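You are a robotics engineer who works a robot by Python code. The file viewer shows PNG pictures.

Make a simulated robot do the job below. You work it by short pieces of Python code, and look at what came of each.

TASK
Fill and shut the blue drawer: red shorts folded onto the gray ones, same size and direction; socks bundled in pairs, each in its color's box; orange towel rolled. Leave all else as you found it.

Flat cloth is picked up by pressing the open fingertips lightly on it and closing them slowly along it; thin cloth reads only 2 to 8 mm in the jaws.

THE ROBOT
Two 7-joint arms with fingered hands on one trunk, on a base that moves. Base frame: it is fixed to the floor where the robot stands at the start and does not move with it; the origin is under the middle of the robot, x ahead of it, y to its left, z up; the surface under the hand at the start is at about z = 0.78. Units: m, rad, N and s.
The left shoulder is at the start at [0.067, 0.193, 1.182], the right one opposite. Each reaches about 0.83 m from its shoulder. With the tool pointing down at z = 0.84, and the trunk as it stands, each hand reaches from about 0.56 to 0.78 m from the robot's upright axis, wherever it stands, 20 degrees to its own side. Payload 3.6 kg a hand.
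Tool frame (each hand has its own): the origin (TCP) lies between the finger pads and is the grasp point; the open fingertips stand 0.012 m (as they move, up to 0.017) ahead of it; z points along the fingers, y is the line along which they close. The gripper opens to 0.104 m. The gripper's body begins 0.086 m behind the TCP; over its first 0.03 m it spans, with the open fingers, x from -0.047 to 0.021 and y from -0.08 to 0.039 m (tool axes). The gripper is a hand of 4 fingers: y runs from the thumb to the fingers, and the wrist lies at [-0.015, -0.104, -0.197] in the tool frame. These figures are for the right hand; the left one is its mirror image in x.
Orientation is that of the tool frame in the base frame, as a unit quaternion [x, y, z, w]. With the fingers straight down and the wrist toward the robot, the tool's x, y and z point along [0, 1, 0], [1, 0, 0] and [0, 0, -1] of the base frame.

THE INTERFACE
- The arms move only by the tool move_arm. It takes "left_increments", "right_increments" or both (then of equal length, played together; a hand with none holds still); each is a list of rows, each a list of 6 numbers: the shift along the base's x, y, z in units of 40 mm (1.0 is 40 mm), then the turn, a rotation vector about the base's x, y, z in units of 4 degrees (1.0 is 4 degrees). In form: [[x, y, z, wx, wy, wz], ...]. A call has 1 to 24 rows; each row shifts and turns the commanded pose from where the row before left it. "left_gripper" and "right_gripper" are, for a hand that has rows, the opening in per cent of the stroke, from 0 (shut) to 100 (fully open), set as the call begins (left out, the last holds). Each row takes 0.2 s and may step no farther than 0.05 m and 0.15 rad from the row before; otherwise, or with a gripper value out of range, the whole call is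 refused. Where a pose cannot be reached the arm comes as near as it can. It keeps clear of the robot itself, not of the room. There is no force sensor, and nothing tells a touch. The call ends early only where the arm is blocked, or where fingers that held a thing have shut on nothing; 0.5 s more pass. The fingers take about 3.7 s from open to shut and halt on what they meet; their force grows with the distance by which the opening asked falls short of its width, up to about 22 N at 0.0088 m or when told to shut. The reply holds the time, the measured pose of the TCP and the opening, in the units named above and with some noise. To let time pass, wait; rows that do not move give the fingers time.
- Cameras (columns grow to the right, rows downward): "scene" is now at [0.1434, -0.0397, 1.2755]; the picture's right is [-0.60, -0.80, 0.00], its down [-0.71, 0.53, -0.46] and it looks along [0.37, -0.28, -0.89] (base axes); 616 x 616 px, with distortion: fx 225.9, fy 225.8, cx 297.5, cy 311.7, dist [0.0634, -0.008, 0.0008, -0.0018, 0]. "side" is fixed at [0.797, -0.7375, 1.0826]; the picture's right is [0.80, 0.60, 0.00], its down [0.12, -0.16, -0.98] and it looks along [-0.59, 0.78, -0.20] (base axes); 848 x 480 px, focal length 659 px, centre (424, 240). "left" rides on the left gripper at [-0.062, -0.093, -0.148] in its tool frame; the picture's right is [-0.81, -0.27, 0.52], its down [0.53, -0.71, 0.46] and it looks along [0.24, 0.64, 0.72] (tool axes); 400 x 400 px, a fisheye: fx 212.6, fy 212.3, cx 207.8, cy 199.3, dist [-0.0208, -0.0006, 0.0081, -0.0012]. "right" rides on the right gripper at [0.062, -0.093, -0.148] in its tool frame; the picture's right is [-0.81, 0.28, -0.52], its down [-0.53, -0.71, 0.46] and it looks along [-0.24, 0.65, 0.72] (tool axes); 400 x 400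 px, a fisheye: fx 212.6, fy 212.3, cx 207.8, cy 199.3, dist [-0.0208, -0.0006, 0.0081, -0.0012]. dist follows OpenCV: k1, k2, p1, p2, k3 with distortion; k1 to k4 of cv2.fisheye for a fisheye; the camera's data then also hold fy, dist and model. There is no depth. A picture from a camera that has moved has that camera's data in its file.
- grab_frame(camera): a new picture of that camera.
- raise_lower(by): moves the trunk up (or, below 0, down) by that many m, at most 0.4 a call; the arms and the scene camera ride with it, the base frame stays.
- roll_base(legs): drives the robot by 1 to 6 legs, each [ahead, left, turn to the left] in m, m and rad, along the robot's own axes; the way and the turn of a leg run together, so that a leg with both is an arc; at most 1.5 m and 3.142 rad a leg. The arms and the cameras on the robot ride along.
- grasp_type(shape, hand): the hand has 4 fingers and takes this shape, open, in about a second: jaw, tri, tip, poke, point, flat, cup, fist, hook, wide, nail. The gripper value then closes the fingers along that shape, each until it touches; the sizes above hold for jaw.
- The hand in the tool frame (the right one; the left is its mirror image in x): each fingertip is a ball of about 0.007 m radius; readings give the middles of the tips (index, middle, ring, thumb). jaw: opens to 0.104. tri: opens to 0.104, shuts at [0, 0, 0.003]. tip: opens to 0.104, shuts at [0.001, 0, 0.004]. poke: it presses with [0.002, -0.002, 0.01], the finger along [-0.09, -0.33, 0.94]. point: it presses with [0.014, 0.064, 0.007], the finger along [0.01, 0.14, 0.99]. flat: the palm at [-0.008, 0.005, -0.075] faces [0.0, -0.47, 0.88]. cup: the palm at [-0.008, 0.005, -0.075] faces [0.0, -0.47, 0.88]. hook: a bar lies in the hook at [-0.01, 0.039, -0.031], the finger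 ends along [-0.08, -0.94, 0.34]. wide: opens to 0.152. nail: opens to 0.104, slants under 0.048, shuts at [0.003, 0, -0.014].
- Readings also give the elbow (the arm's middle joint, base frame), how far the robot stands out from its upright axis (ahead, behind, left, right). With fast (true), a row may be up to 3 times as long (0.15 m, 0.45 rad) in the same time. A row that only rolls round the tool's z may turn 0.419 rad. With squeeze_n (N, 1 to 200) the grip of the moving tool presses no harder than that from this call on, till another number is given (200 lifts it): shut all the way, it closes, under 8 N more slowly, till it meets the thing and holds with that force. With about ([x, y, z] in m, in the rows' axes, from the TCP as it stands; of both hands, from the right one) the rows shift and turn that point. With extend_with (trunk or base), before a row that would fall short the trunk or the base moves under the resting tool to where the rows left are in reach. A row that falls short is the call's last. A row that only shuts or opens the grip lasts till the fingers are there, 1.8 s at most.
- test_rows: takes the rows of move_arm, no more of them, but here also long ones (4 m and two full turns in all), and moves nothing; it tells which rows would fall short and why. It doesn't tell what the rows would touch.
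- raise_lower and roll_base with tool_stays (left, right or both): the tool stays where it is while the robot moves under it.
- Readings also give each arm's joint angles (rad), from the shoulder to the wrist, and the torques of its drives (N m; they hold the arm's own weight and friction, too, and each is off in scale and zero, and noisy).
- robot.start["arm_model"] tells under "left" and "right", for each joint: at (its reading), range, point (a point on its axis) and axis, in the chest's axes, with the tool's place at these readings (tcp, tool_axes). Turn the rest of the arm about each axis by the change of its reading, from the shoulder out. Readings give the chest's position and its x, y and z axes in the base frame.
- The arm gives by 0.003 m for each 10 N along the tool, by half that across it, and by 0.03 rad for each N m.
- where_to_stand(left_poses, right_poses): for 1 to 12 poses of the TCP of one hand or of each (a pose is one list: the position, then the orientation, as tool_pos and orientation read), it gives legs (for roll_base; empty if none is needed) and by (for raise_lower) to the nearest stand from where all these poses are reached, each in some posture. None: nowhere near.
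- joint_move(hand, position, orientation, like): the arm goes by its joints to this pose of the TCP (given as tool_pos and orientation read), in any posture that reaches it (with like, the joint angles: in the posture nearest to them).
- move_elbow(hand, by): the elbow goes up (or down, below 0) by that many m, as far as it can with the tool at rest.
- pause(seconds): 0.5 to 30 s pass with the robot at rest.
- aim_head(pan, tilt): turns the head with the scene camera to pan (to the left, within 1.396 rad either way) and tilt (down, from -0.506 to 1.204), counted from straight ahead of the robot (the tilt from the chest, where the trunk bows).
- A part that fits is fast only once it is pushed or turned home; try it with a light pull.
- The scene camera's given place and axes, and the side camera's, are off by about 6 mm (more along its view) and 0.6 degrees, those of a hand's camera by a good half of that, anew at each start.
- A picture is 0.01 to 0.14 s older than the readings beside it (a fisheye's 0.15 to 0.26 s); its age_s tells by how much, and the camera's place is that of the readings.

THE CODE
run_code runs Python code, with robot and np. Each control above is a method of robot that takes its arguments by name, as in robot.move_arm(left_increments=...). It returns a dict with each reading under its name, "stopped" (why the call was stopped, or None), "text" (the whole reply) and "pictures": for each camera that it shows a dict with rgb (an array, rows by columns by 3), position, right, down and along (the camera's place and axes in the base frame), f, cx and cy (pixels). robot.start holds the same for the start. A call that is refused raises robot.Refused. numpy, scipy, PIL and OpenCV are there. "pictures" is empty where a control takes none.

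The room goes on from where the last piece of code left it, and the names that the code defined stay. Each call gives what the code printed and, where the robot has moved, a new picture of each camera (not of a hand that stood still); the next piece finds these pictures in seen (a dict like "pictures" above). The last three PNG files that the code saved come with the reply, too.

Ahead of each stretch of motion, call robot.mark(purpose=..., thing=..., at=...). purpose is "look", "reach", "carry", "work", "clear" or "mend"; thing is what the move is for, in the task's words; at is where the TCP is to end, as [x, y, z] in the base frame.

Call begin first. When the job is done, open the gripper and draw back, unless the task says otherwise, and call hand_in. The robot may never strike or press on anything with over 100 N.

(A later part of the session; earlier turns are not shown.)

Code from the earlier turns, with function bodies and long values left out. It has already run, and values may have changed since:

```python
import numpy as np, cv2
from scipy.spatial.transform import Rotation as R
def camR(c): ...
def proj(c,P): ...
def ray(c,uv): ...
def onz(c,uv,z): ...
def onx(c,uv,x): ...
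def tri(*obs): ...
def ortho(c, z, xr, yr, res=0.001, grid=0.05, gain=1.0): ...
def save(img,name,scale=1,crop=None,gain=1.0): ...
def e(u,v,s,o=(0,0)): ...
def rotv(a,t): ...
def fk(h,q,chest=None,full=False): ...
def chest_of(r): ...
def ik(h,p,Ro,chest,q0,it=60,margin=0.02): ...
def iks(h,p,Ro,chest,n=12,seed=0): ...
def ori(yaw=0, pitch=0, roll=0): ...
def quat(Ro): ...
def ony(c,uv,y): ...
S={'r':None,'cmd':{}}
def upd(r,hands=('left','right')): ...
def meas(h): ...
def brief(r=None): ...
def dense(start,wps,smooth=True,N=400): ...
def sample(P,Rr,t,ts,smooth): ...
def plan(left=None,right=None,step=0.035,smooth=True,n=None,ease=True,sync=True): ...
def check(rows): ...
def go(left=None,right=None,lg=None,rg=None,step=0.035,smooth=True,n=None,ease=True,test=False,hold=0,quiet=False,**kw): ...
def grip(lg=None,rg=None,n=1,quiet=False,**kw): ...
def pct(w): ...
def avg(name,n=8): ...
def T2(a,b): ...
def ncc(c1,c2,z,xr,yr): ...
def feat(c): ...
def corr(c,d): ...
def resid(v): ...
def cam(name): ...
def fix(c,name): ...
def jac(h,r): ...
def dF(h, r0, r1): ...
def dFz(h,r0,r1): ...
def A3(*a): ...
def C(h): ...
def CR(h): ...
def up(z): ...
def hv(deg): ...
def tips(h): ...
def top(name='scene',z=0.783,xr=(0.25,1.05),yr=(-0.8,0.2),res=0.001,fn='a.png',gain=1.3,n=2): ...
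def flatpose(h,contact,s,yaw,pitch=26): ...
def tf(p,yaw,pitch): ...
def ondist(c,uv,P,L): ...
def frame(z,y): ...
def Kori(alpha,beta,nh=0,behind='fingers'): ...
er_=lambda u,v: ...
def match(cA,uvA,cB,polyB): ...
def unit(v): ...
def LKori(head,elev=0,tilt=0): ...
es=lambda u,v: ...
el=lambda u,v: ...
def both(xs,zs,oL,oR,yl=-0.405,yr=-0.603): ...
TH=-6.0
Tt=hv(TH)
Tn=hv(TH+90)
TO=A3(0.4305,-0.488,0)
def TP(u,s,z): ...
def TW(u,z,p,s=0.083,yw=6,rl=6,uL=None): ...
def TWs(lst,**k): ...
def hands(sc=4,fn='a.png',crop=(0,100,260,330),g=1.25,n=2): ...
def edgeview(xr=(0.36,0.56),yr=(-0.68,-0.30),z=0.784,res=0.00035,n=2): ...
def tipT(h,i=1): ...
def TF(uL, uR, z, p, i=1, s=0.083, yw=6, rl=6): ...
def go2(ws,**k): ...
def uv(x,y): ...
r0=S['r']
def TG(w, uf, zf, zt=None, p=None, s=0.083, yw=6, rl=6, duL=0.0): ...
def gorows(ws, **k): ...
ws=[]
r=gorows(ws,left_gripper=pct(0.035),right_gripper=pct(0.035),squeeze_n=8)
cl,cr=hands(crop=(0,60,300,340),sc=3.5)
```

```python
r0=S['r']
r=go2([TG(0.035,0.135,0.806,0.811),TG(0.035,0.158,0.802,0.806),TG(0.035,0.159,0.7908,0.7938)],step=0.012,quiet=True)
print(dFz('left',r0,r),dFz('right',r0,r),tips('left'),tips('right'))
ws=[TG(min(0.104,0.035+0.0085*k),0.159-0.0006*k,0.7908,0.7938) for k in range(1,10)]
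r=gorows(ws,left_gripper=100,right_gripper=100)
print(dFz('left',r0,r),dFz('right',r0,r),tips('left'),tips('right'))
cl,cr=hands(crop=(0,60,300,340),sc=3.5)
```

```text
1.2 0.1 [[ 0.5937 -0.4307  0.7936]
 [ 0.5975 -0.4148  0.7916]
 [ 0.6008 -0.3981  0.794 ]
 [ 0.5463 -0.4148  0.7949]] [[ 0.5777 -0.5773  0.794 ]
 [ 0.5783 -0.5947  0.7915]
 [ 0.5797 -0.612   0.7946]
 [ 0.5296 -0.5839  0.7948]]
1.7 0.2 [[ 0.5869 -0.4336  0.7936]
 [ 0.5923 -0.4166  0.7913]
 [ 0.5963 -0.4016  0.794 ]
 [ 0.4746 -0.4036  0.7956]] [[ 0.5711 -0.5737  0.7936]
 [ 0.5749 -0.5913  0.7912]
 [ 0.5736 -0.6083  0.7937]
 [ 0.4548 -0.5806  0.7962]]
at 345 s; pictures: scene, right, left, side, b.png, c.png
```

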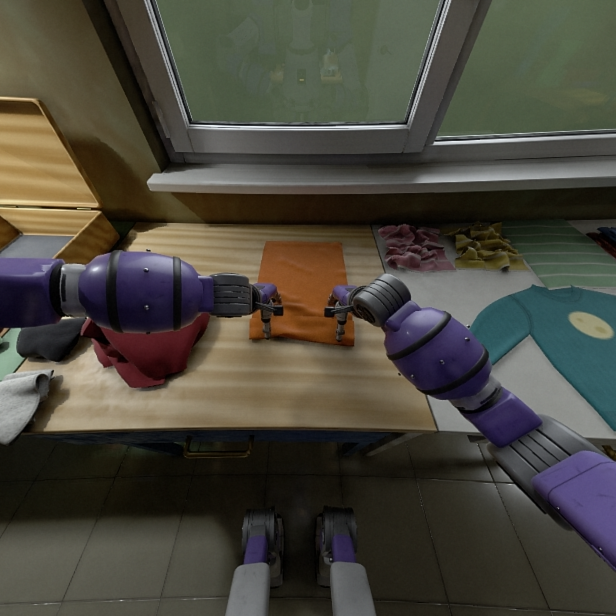

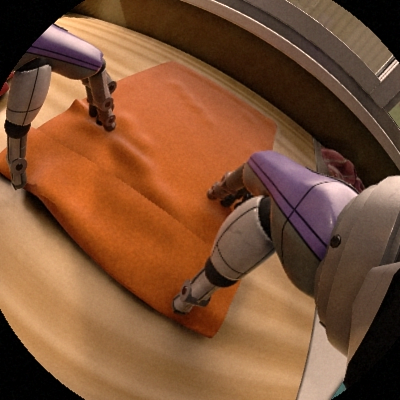

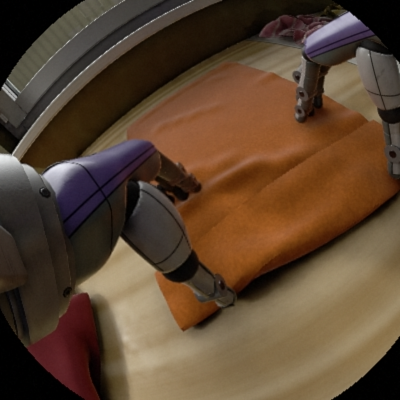

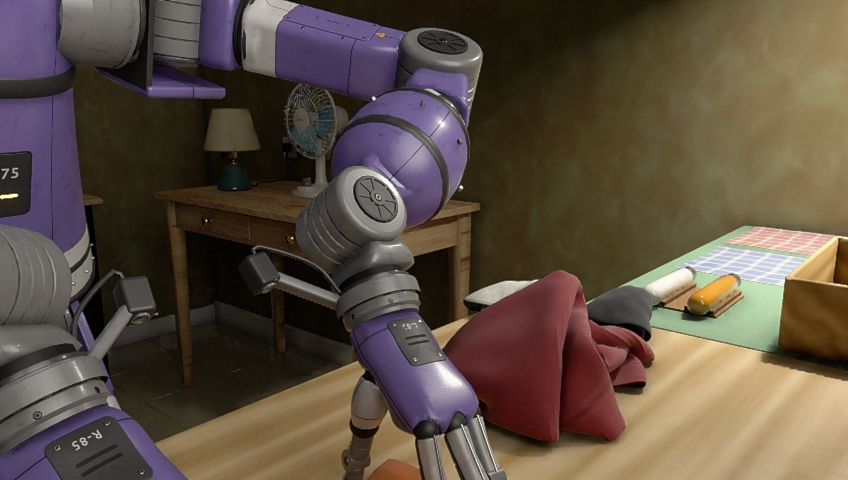

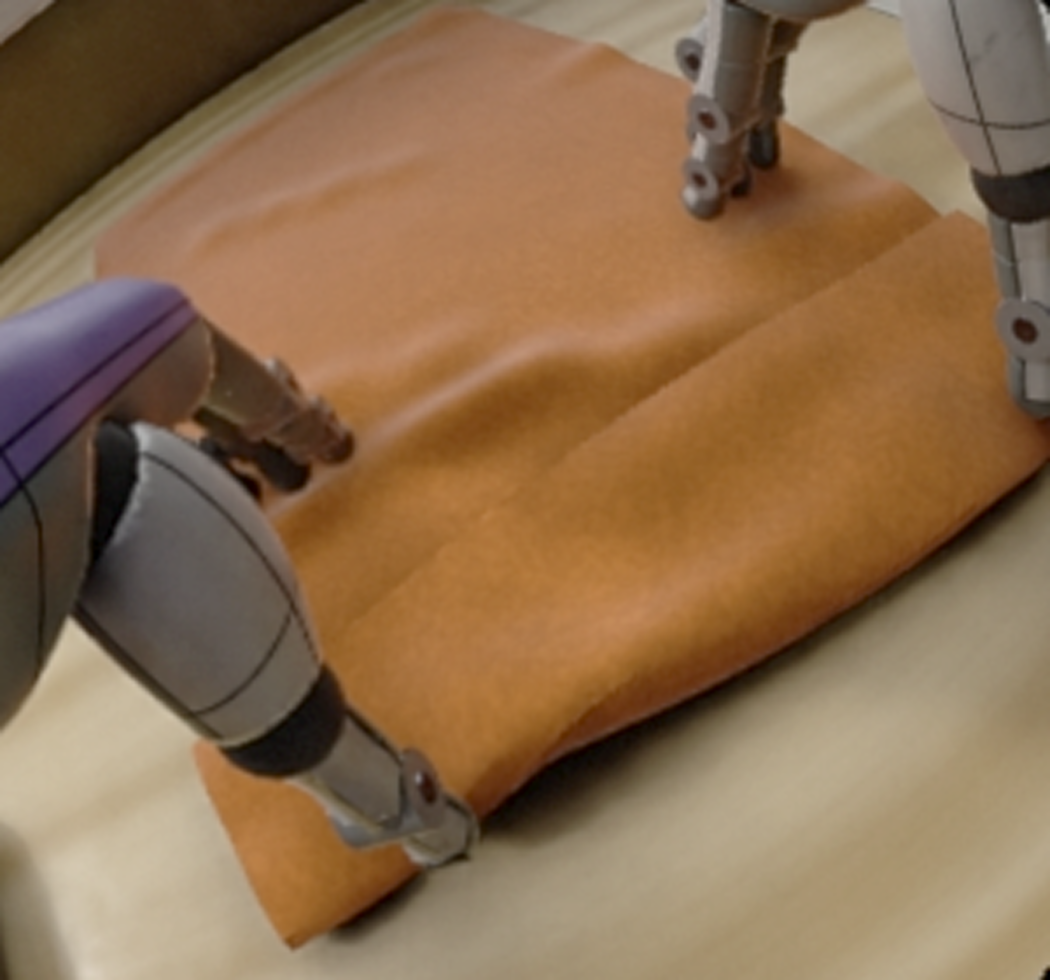

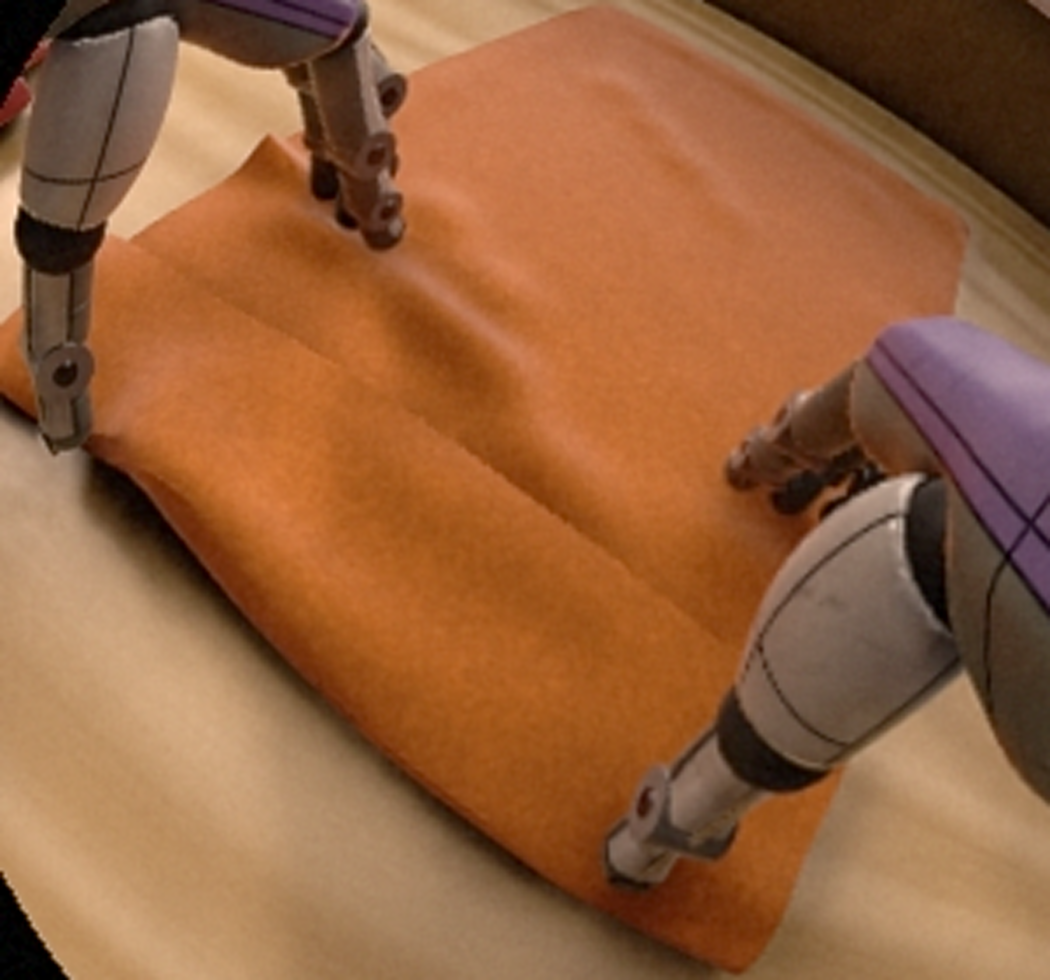

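```python
cl,cr=edgeview(xr=(0.42,0.62),yr=(-0.68,-0.32),z=0.787,res=0.0004,n=3)
```

```text
at 347 s; pictures: b.png
```

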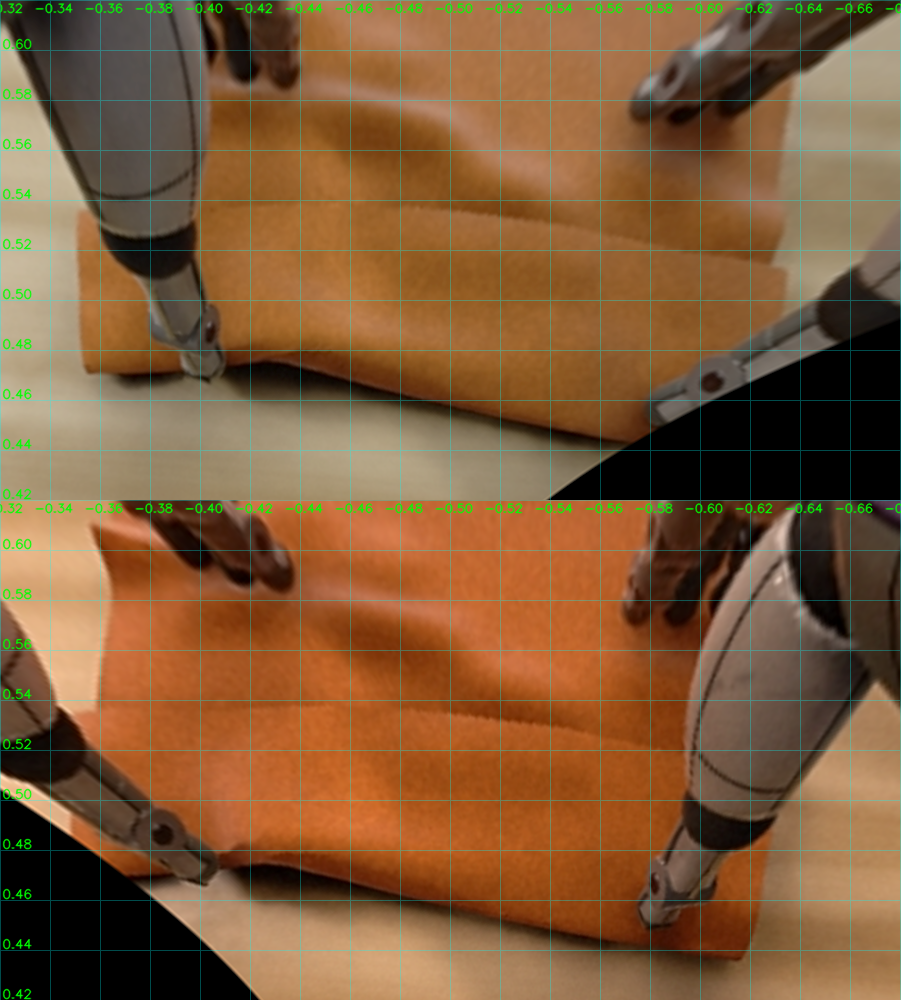

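```python
def TG2(wL,wR,uL,uR,zf,zt=None,p=None,**k): return [TG(wL,uL,zf,zt,p,**k)[0],TG(wR,uR,zf,zt,p,**k)[1]]
r0=S['r']
r=go2([TG(0.104,0.157,0.803,0.812)],n=1,quiet=True)
ws=[TG(max(0.025,0.104-0.0085*k),np.interp(k,[0,10],[0.157,0.122]),0.803,0.812) for k in range(1,11)]
r=gorows(ws,left_gripper=pct(0.025),right_gripper=pct(0.025))
r=go2([TG(0.025,0.122,0.790,0.7922)],n=2,quiet=True)
print(dFz('left',r0,r),dFz('right',r0,r),tips('left'),tips('right'))
ws=[TG2(min(0.052,0.025+0.0085*k),min(0.075,0.025+0.0085*k),0.122-0.003*k,0.122-0.0005*k,0.790,0.7922) for k in range(1,8)]
r=gorows(ws,left_gripper=pct(0.052),right_gripper=pct(0.075))
print(dFz('left',r0,r),dFz('right',r0,r),tips('left'),tips('right'))
cl,cr=edgeview(xr=(0.40,0.60),yr=(-0.68,-0.32),z=0.787,res=0.0004,n=2)
save(cl['rgb'][60:340,100:400],'a.png',scale=3.5,gain=1.45); save(cr['rgb'][60:340,0:300],'c.png',scale=3.5,gain=1.25)
```

```text
1.3 0.7 [[ 0.5567 -0.427   0.7944]
 [ 0.5602 -0.4107  0.7949]
 [ 0.5633 -0.394   0.7954]
 [ 0.5184 -0.4131  0.7949]] [[ 0.5424 -0.5753  0.7944]
 [ 0.542  -0.5915  0.793 ]
 [ 0.5413 -0.6099  0.7947]
 [ 0.502  -0.5816  0.7945]]
3.9 0.7 [[ 0.5312 -0.4248  0.7935]
 [ 0.5362 -0.409   0.7929]
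 [ 0.5345 -0.3911  0.794 ]
 [ 0.4843 -0.4089  0.7952]] [[ 0.5315 -0.5728  0.7933]
 [ 0.5321 -0.5891  0.7914]
 [ 0.5268 -0.607   0.7944]
 [ 0.4544 -0.5786  0.7939]]
at 356 s; pictures: scene, right, left, side, b.png, a.png, c.png
```

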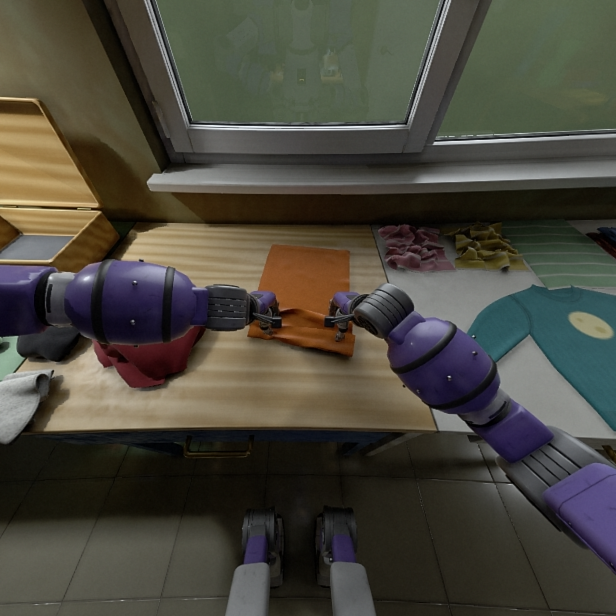

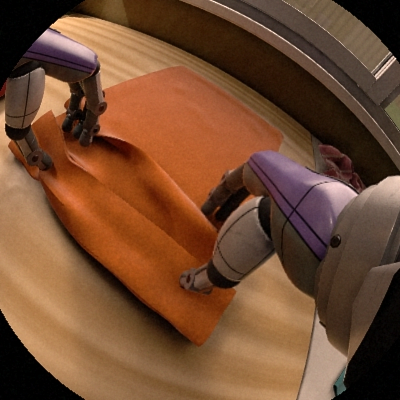

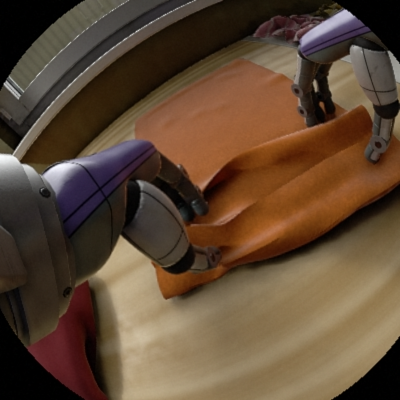

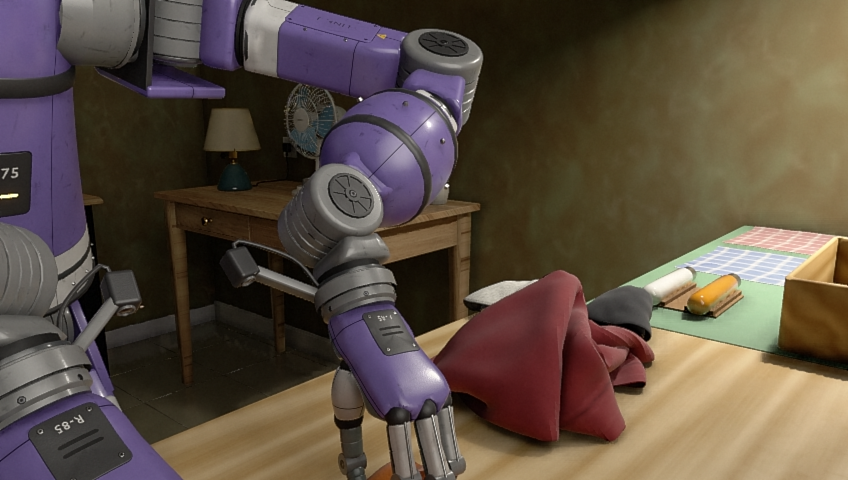

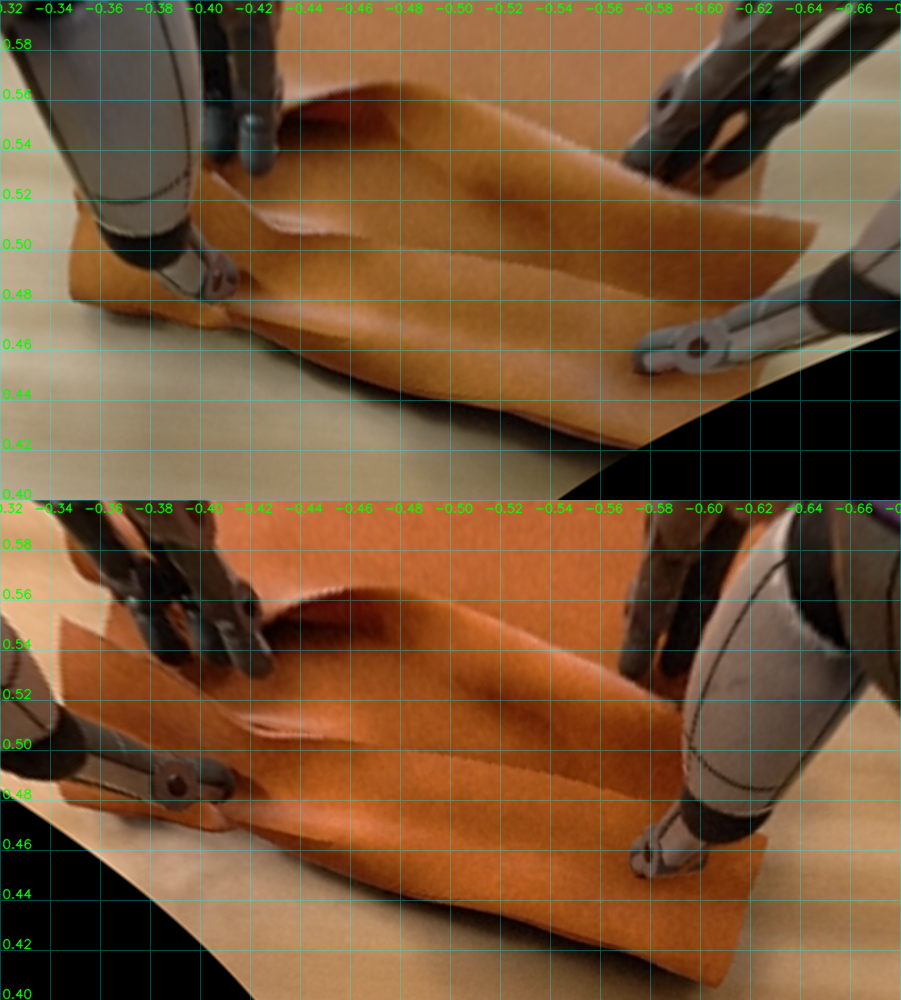

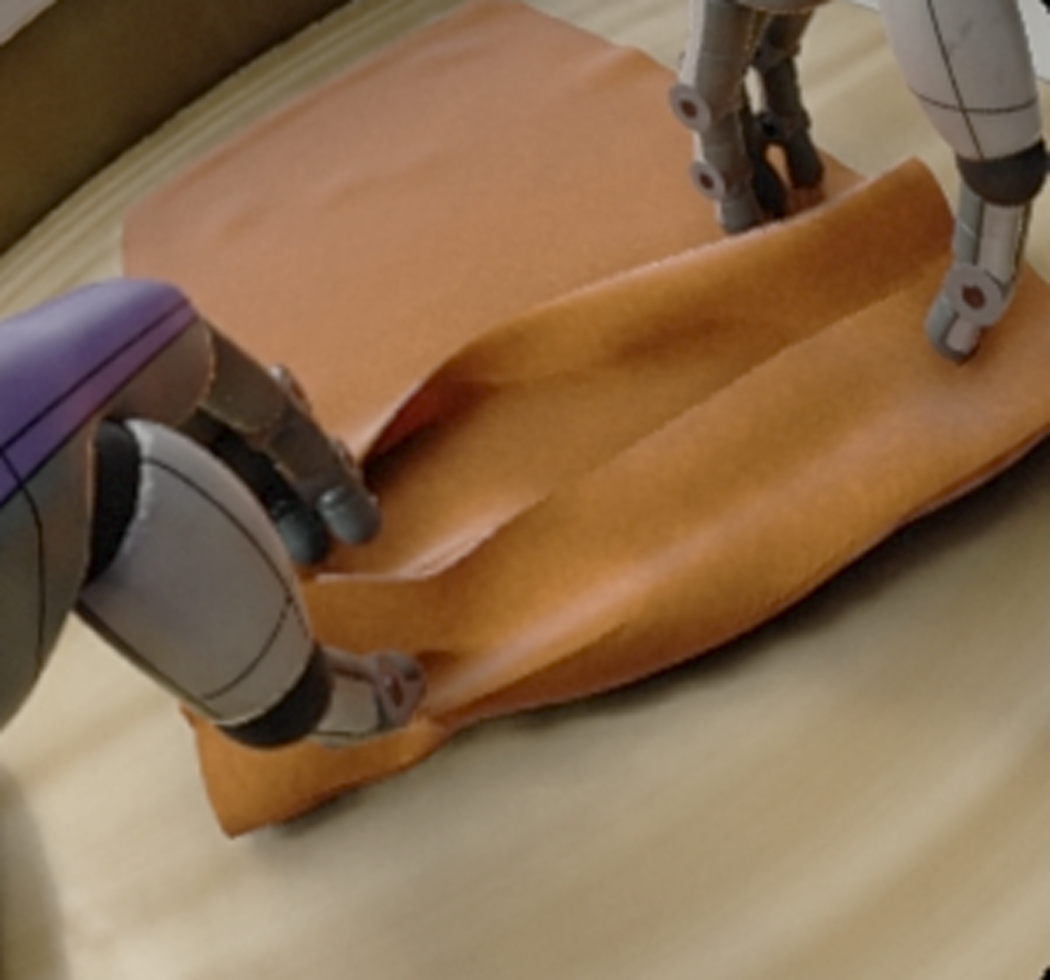

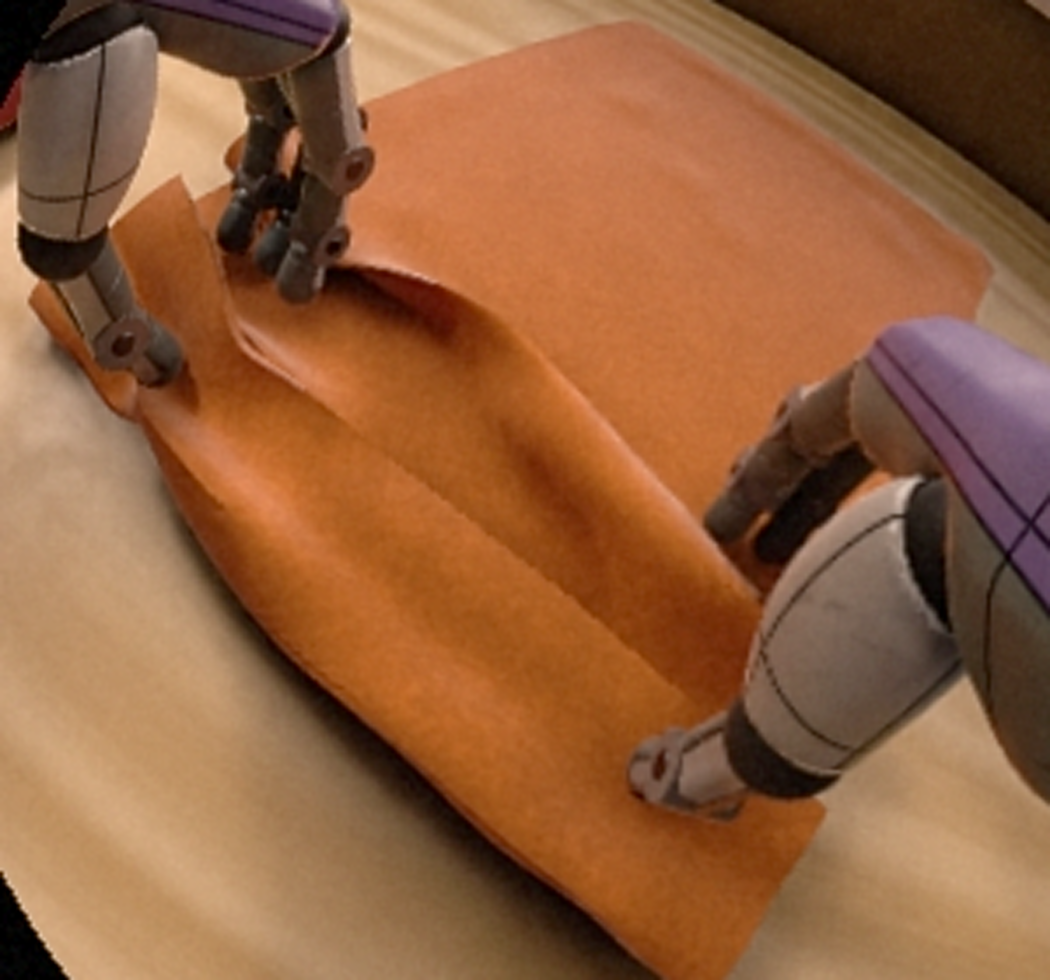

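```python
def TH_(w,ut,zt,p,s=0.083,yw=6,rl=6,sg=1):
    th=A3(0,-w/2-0.0075,0.003); Ro=ori(TH-sg*yw,p,-sg*rl); d=Ro@th; return (TP(ut-d@Tt,sg*s,zt-d[2]),Ro)
print(S['r']['left_width'],S['r']['right_width'])
wL,wR=S['r']['left_width'],S['r']['right_width']
uL=uv(*tips('left')[3][:2])[0]; uR=uv(*tips('right')[3][:2])[0]; print(uL,uR)
ws=[[TH_(wL,uL-a,0.7928,pL,sg=1),TH_(wR,uR-b,0.7928,pR,sg=-1)] for a,b,pL,pR in ((0.004,0.002,22,18),(0.07,0.045,22,18))]
t=go2(ws,test=True)
robot.mark(purpose='mend',thing='orange towel, wave ahead of the roll',at=ws[-1][1][0].tolist())
if 'every row' in t['text']: r=go2(ws,step=0.018,quiet=True)
cl,cr=edgeview(xr=(0.34,0.56),yr=(-0.68,-0.32),z=0.787,res=0.0004,n=2)
save(cl['rgb'][60:340,100:400],'a.png',scale=3.5,gain=1.45); save(cr['rgb'][60:340,0:300],'c.png',scale=3.5,gain=1.25)
```

```text
0.0397 0.0608
0.0452 0.0332
rows 6 every row is in reach
left fingertips at the last pose, as now bent (base frame): [[0.463, -0.417, 0.813], [0.468, -0.4, 0.812], [0.465, -0.383, 0.811], [0.419, -0.403, 0.796]]
right fingertips at the last pose, as now bent (base frame): [[0.481, -0.568, 0.816], [0.482, -0.585, 0.814], [0.476, -0.602, 0.815], [0.409, -0.571, 0.793]]
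at 358 s; pictures: scene, right, left, side, b.png, a.png, c.png
```

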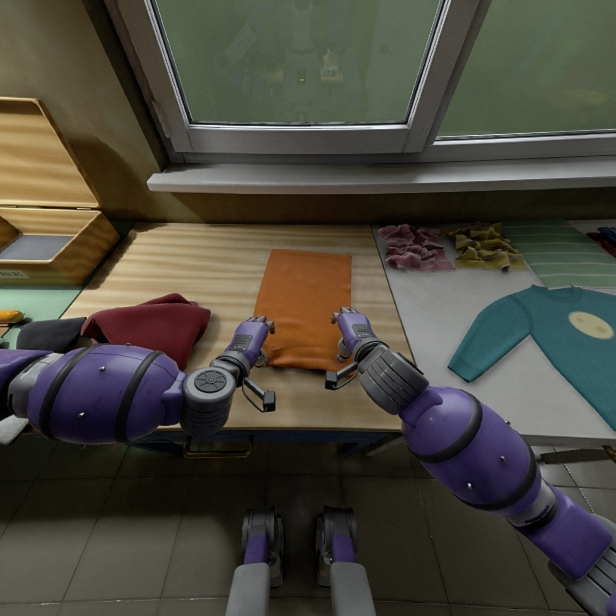

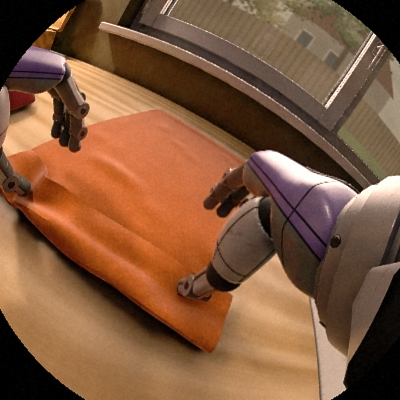

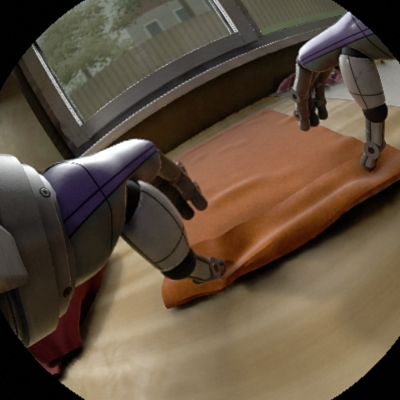

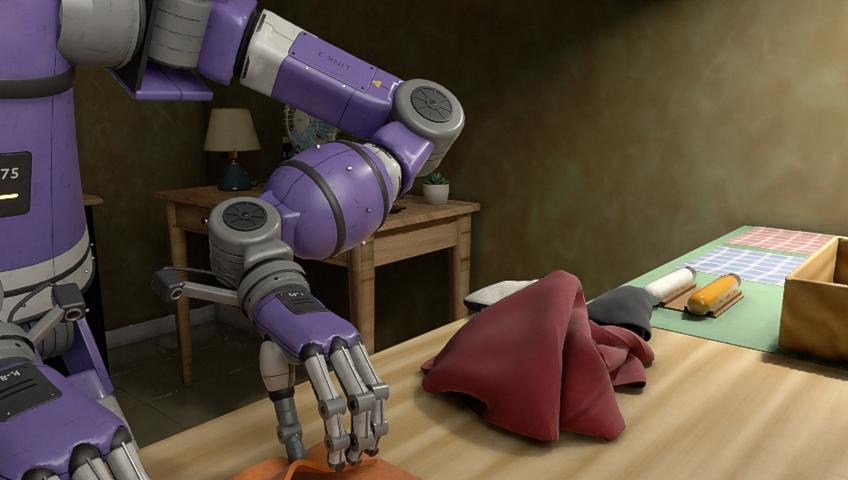

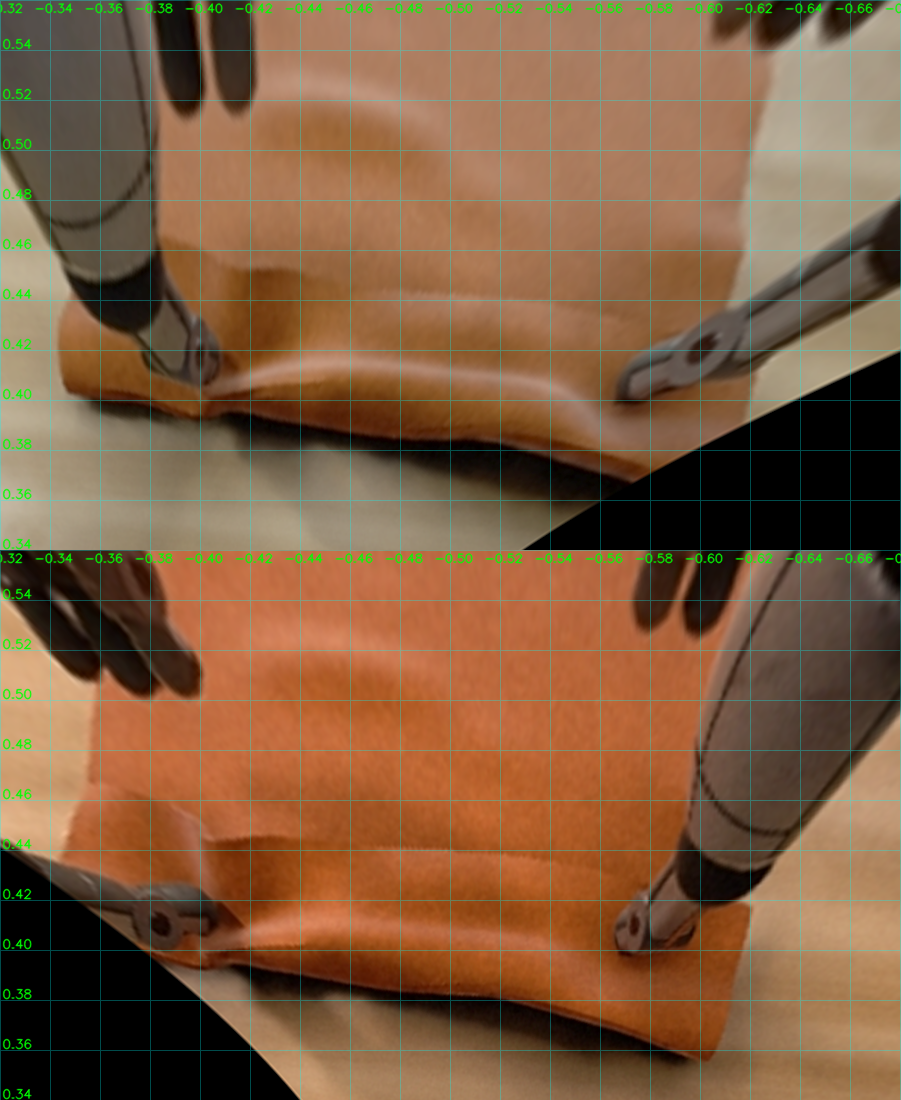

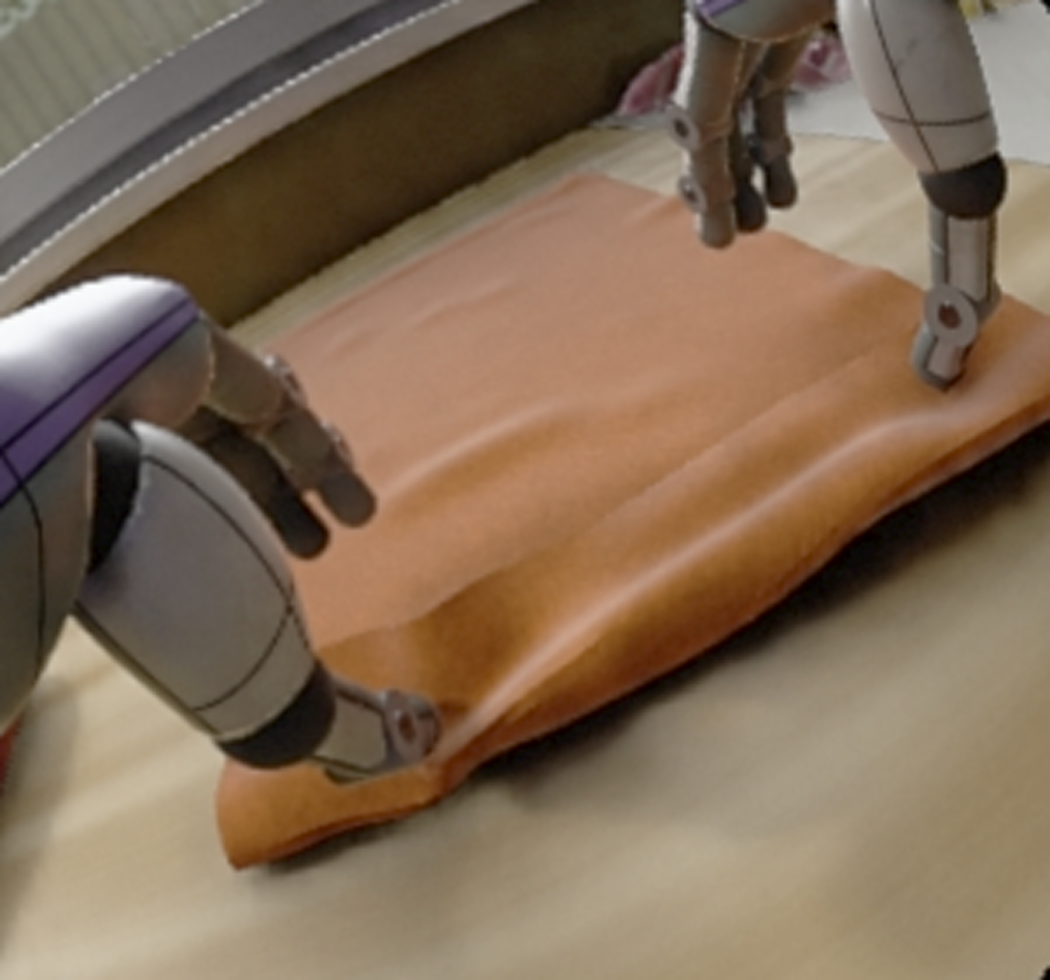

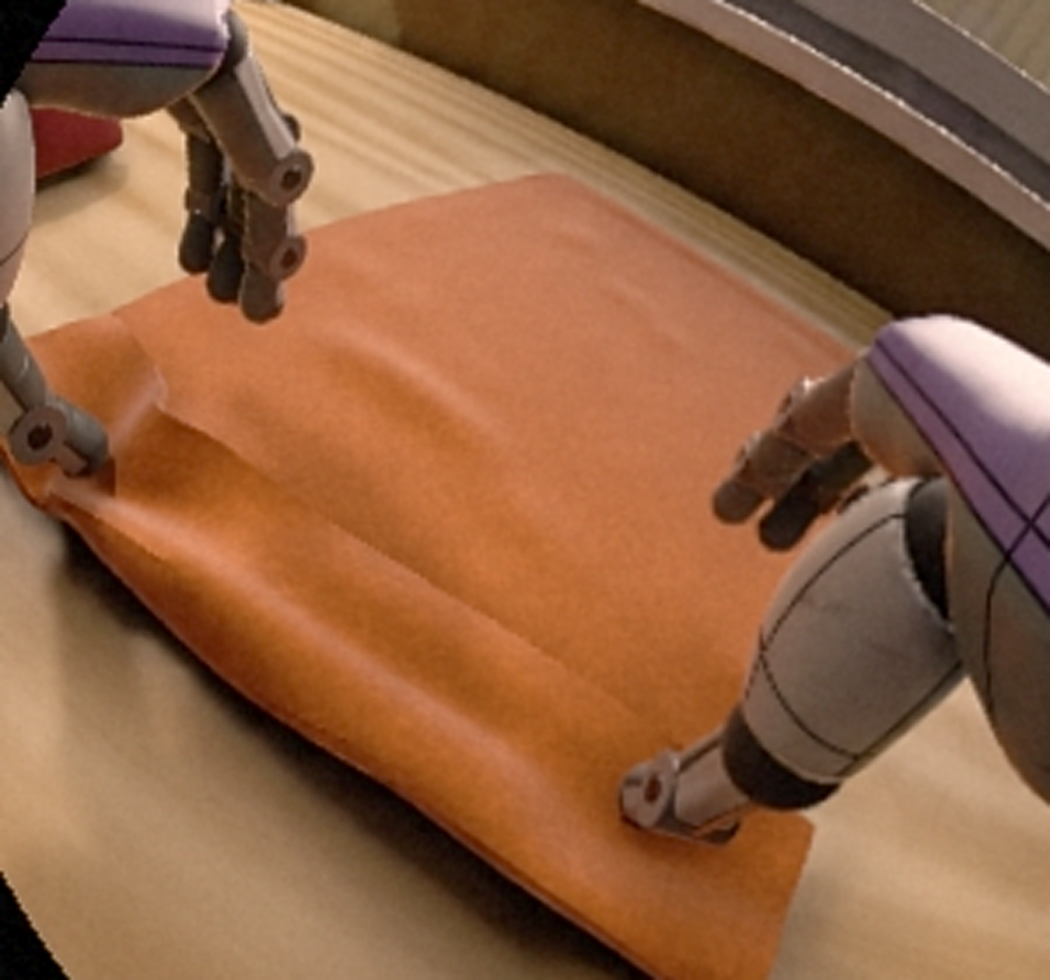

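```python
TH=-8.0; Tt=hv(TH); Tn=hv(TH+90); TO=A3(0.386,-0.478,0)
print(uv(*tips('left')[3][:2]),uv(*tips('right')[3][:2]))
robot.mark(purpose='work',thing='orange towel, roll',at=TP(0.015,0,0.795).tolist())
ws=[[TH_(0.05,0.018,0.806,17,sg=1),TH_(0.063,0.032,0.806,15,sg=-1)],[TH_(0.065,0.008,0.818,10,sg=1),TH_(0.065,0.016,0.818,10,sg=-1)]]
r=go2(ws,lg=pct(0.065),rg=pct(0.065),n=4,hold=2,quiet=True,squeeze_n=12)
cl,cr=edgeview(xr=(0.34,0.56),yr=(-0.68,-0.32),z=0.787,res=0.0004,n=2)
save(cl['rgb'][60:340,100:400],'a.png',scale=3.5,gain=1.45); save(cr['rgb'][60:340,0:300],'c.png',scale=3.5,gain=1.25)
```

```text
(np.float64(0.013), np.float64(0.0786)) (np.float64(0.029), np.float64(-0.0893))
at 360 s; pictures: scene, right, left, side, b.png, a.png, c.png
```

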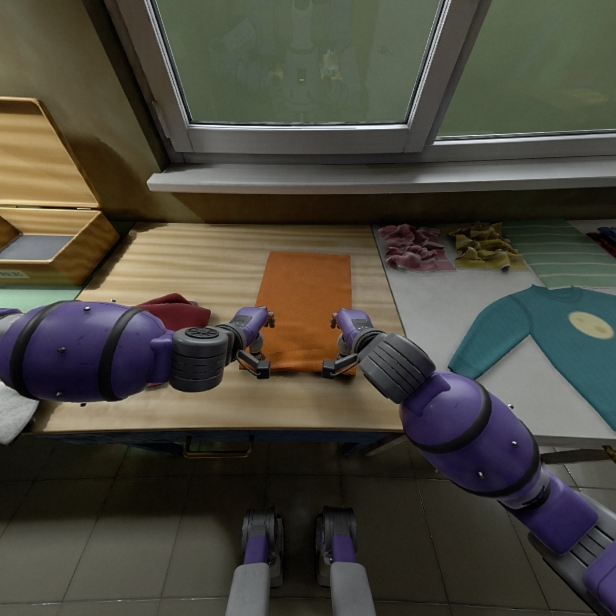

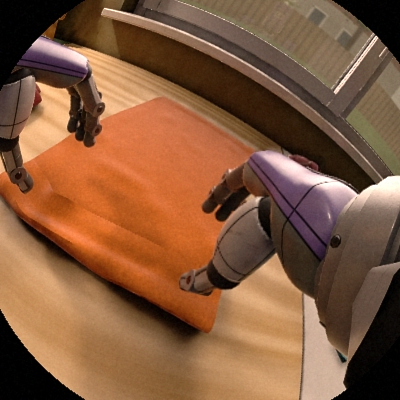

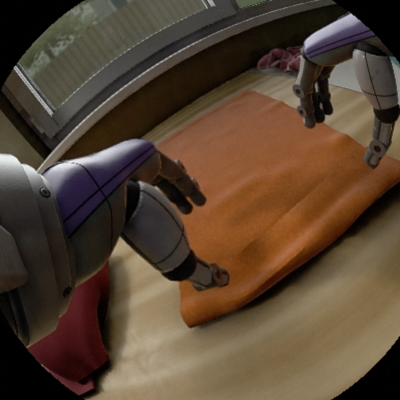

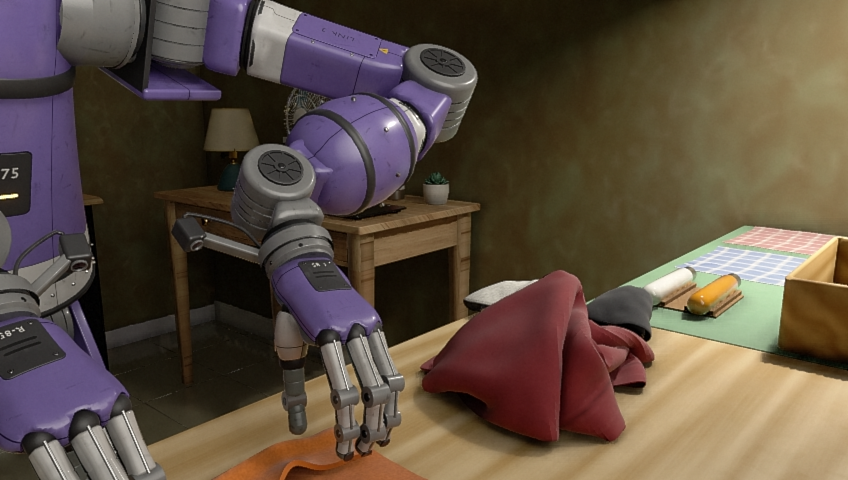

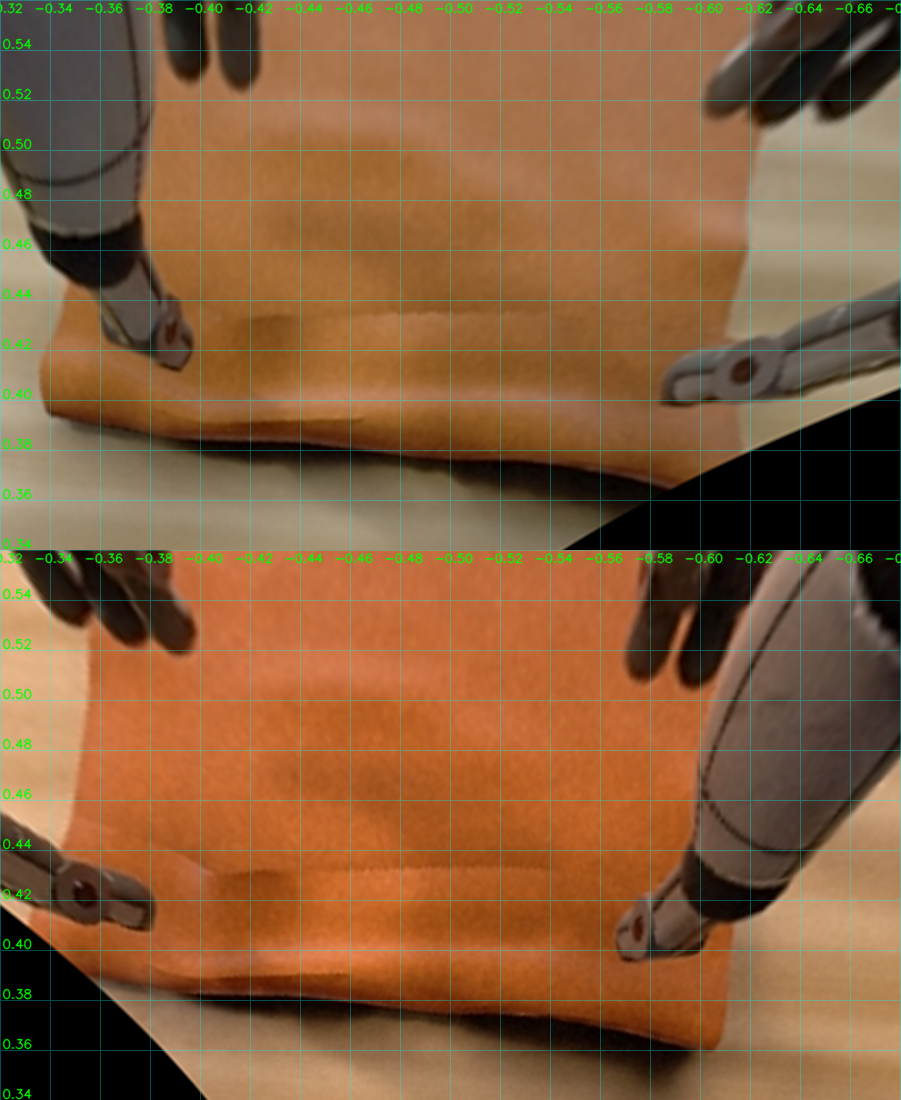

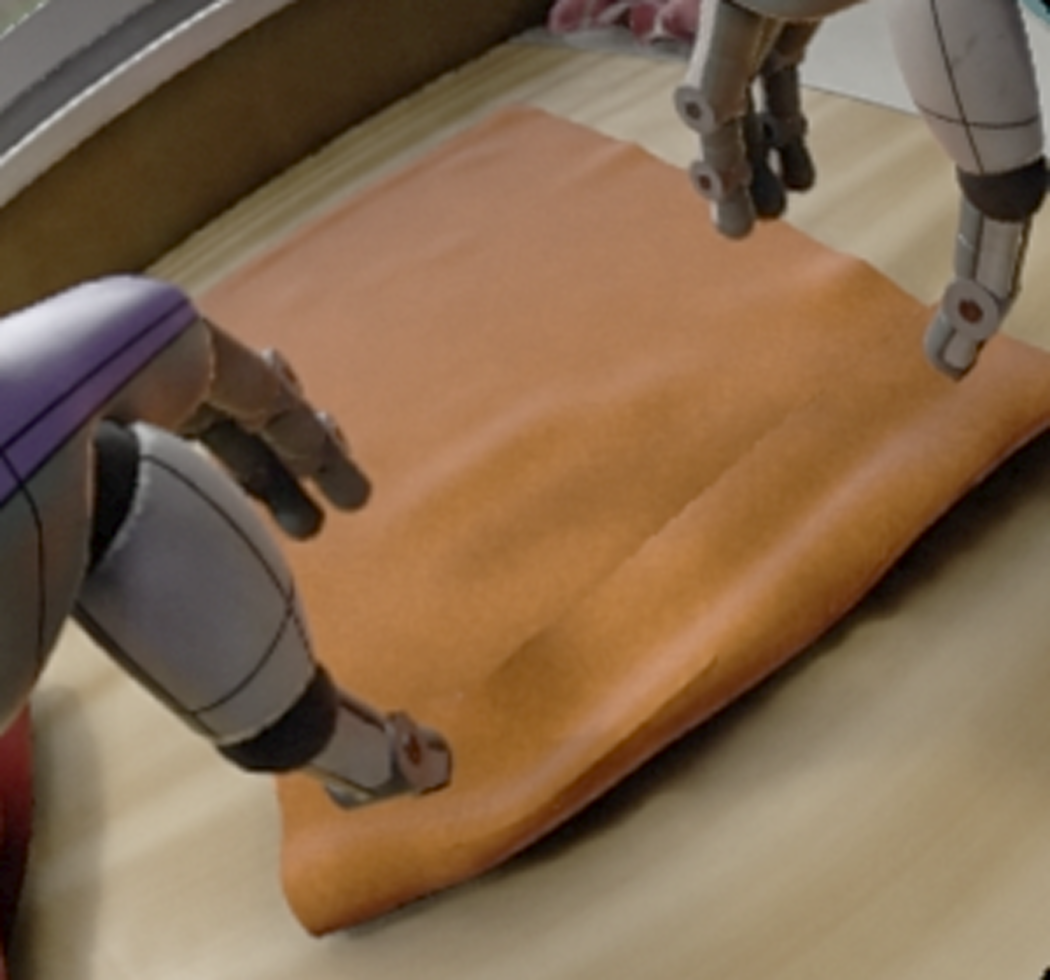

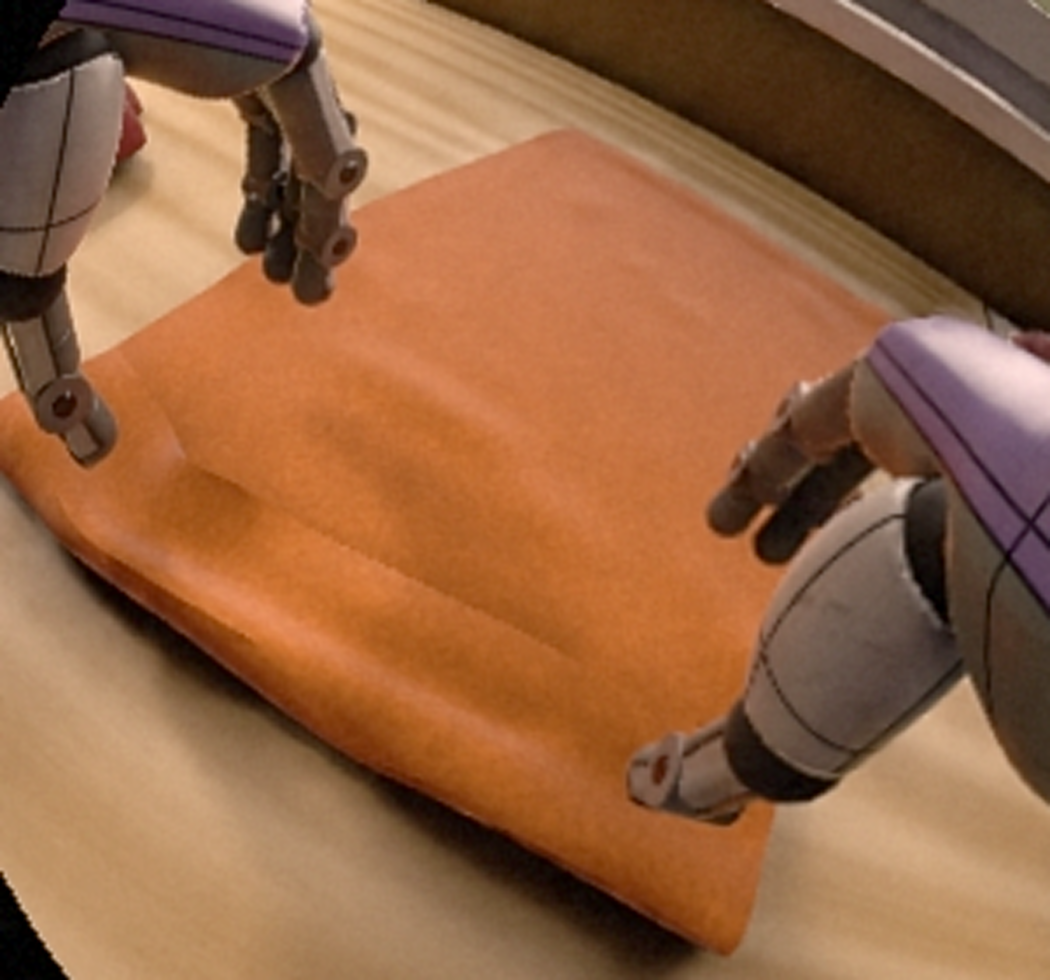

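```python
r0=S['r']
r=go2([TG2(0.05,0.05,0.036,0.046,0.814,0.815),TG2(0.05,0.05,0.034,0.046,0.7945,0.7895)],lg=pct(0.05),rg=pct(0.05),n=6,quiet=True)
print(dFz('left',r0,r),dFz('right',r0,r),tips('left'),tips('right'))
ws=[TG2(max(0.008,0.05-0.0075*k),max(0.008,0.05-0.0075*k),0.034,0.044,0.7945,0.7895+0.0006*k) for k in range(1,8)]
r=gorows(ws,left_gripper=0,right_gripper=0,squeeze_n=8)
print(r['left_width'],r['right_width'],tips('left'),tips('right'))
cl,cr=hands(crop=(0,60,300,340),sc=3.5)
```

```text
2.1 0.3 [[ 0.4264 -0.4107  0.7968]
 [ 0.4313 -0.3943  0.7953]
 [ 0.4347 -0.3783  0.7975]
 [ 0.3656 -0.3895  0.7892]] [[ 0.4188 -0.5575  0.7977]
 [ 0.4176 -0.5737  0.7961]
 [ 0.4174 -0.5911  0.7972]
 [ 0.3544 -0.5606  0.7907]]
0.0013 0.0 [[ 0.4272 -0.4082  0.7949]
 [ 0.4303 -0.3919  0.7939]
 [ 0.4297 -0.3746  0.7956]
 [ 0.4058 -0.3965  0.7924]] [[ 0.4119 -0.5571  0.7966]
 [ 0.4132 -0.5751  0.7952]
 [ 0.4072 -0.5925  0.7968]
 [ 0.3932 -0.5629  0.7943]]
at 363 s; pictures: scene, right, left, side, b.png, c.png
```

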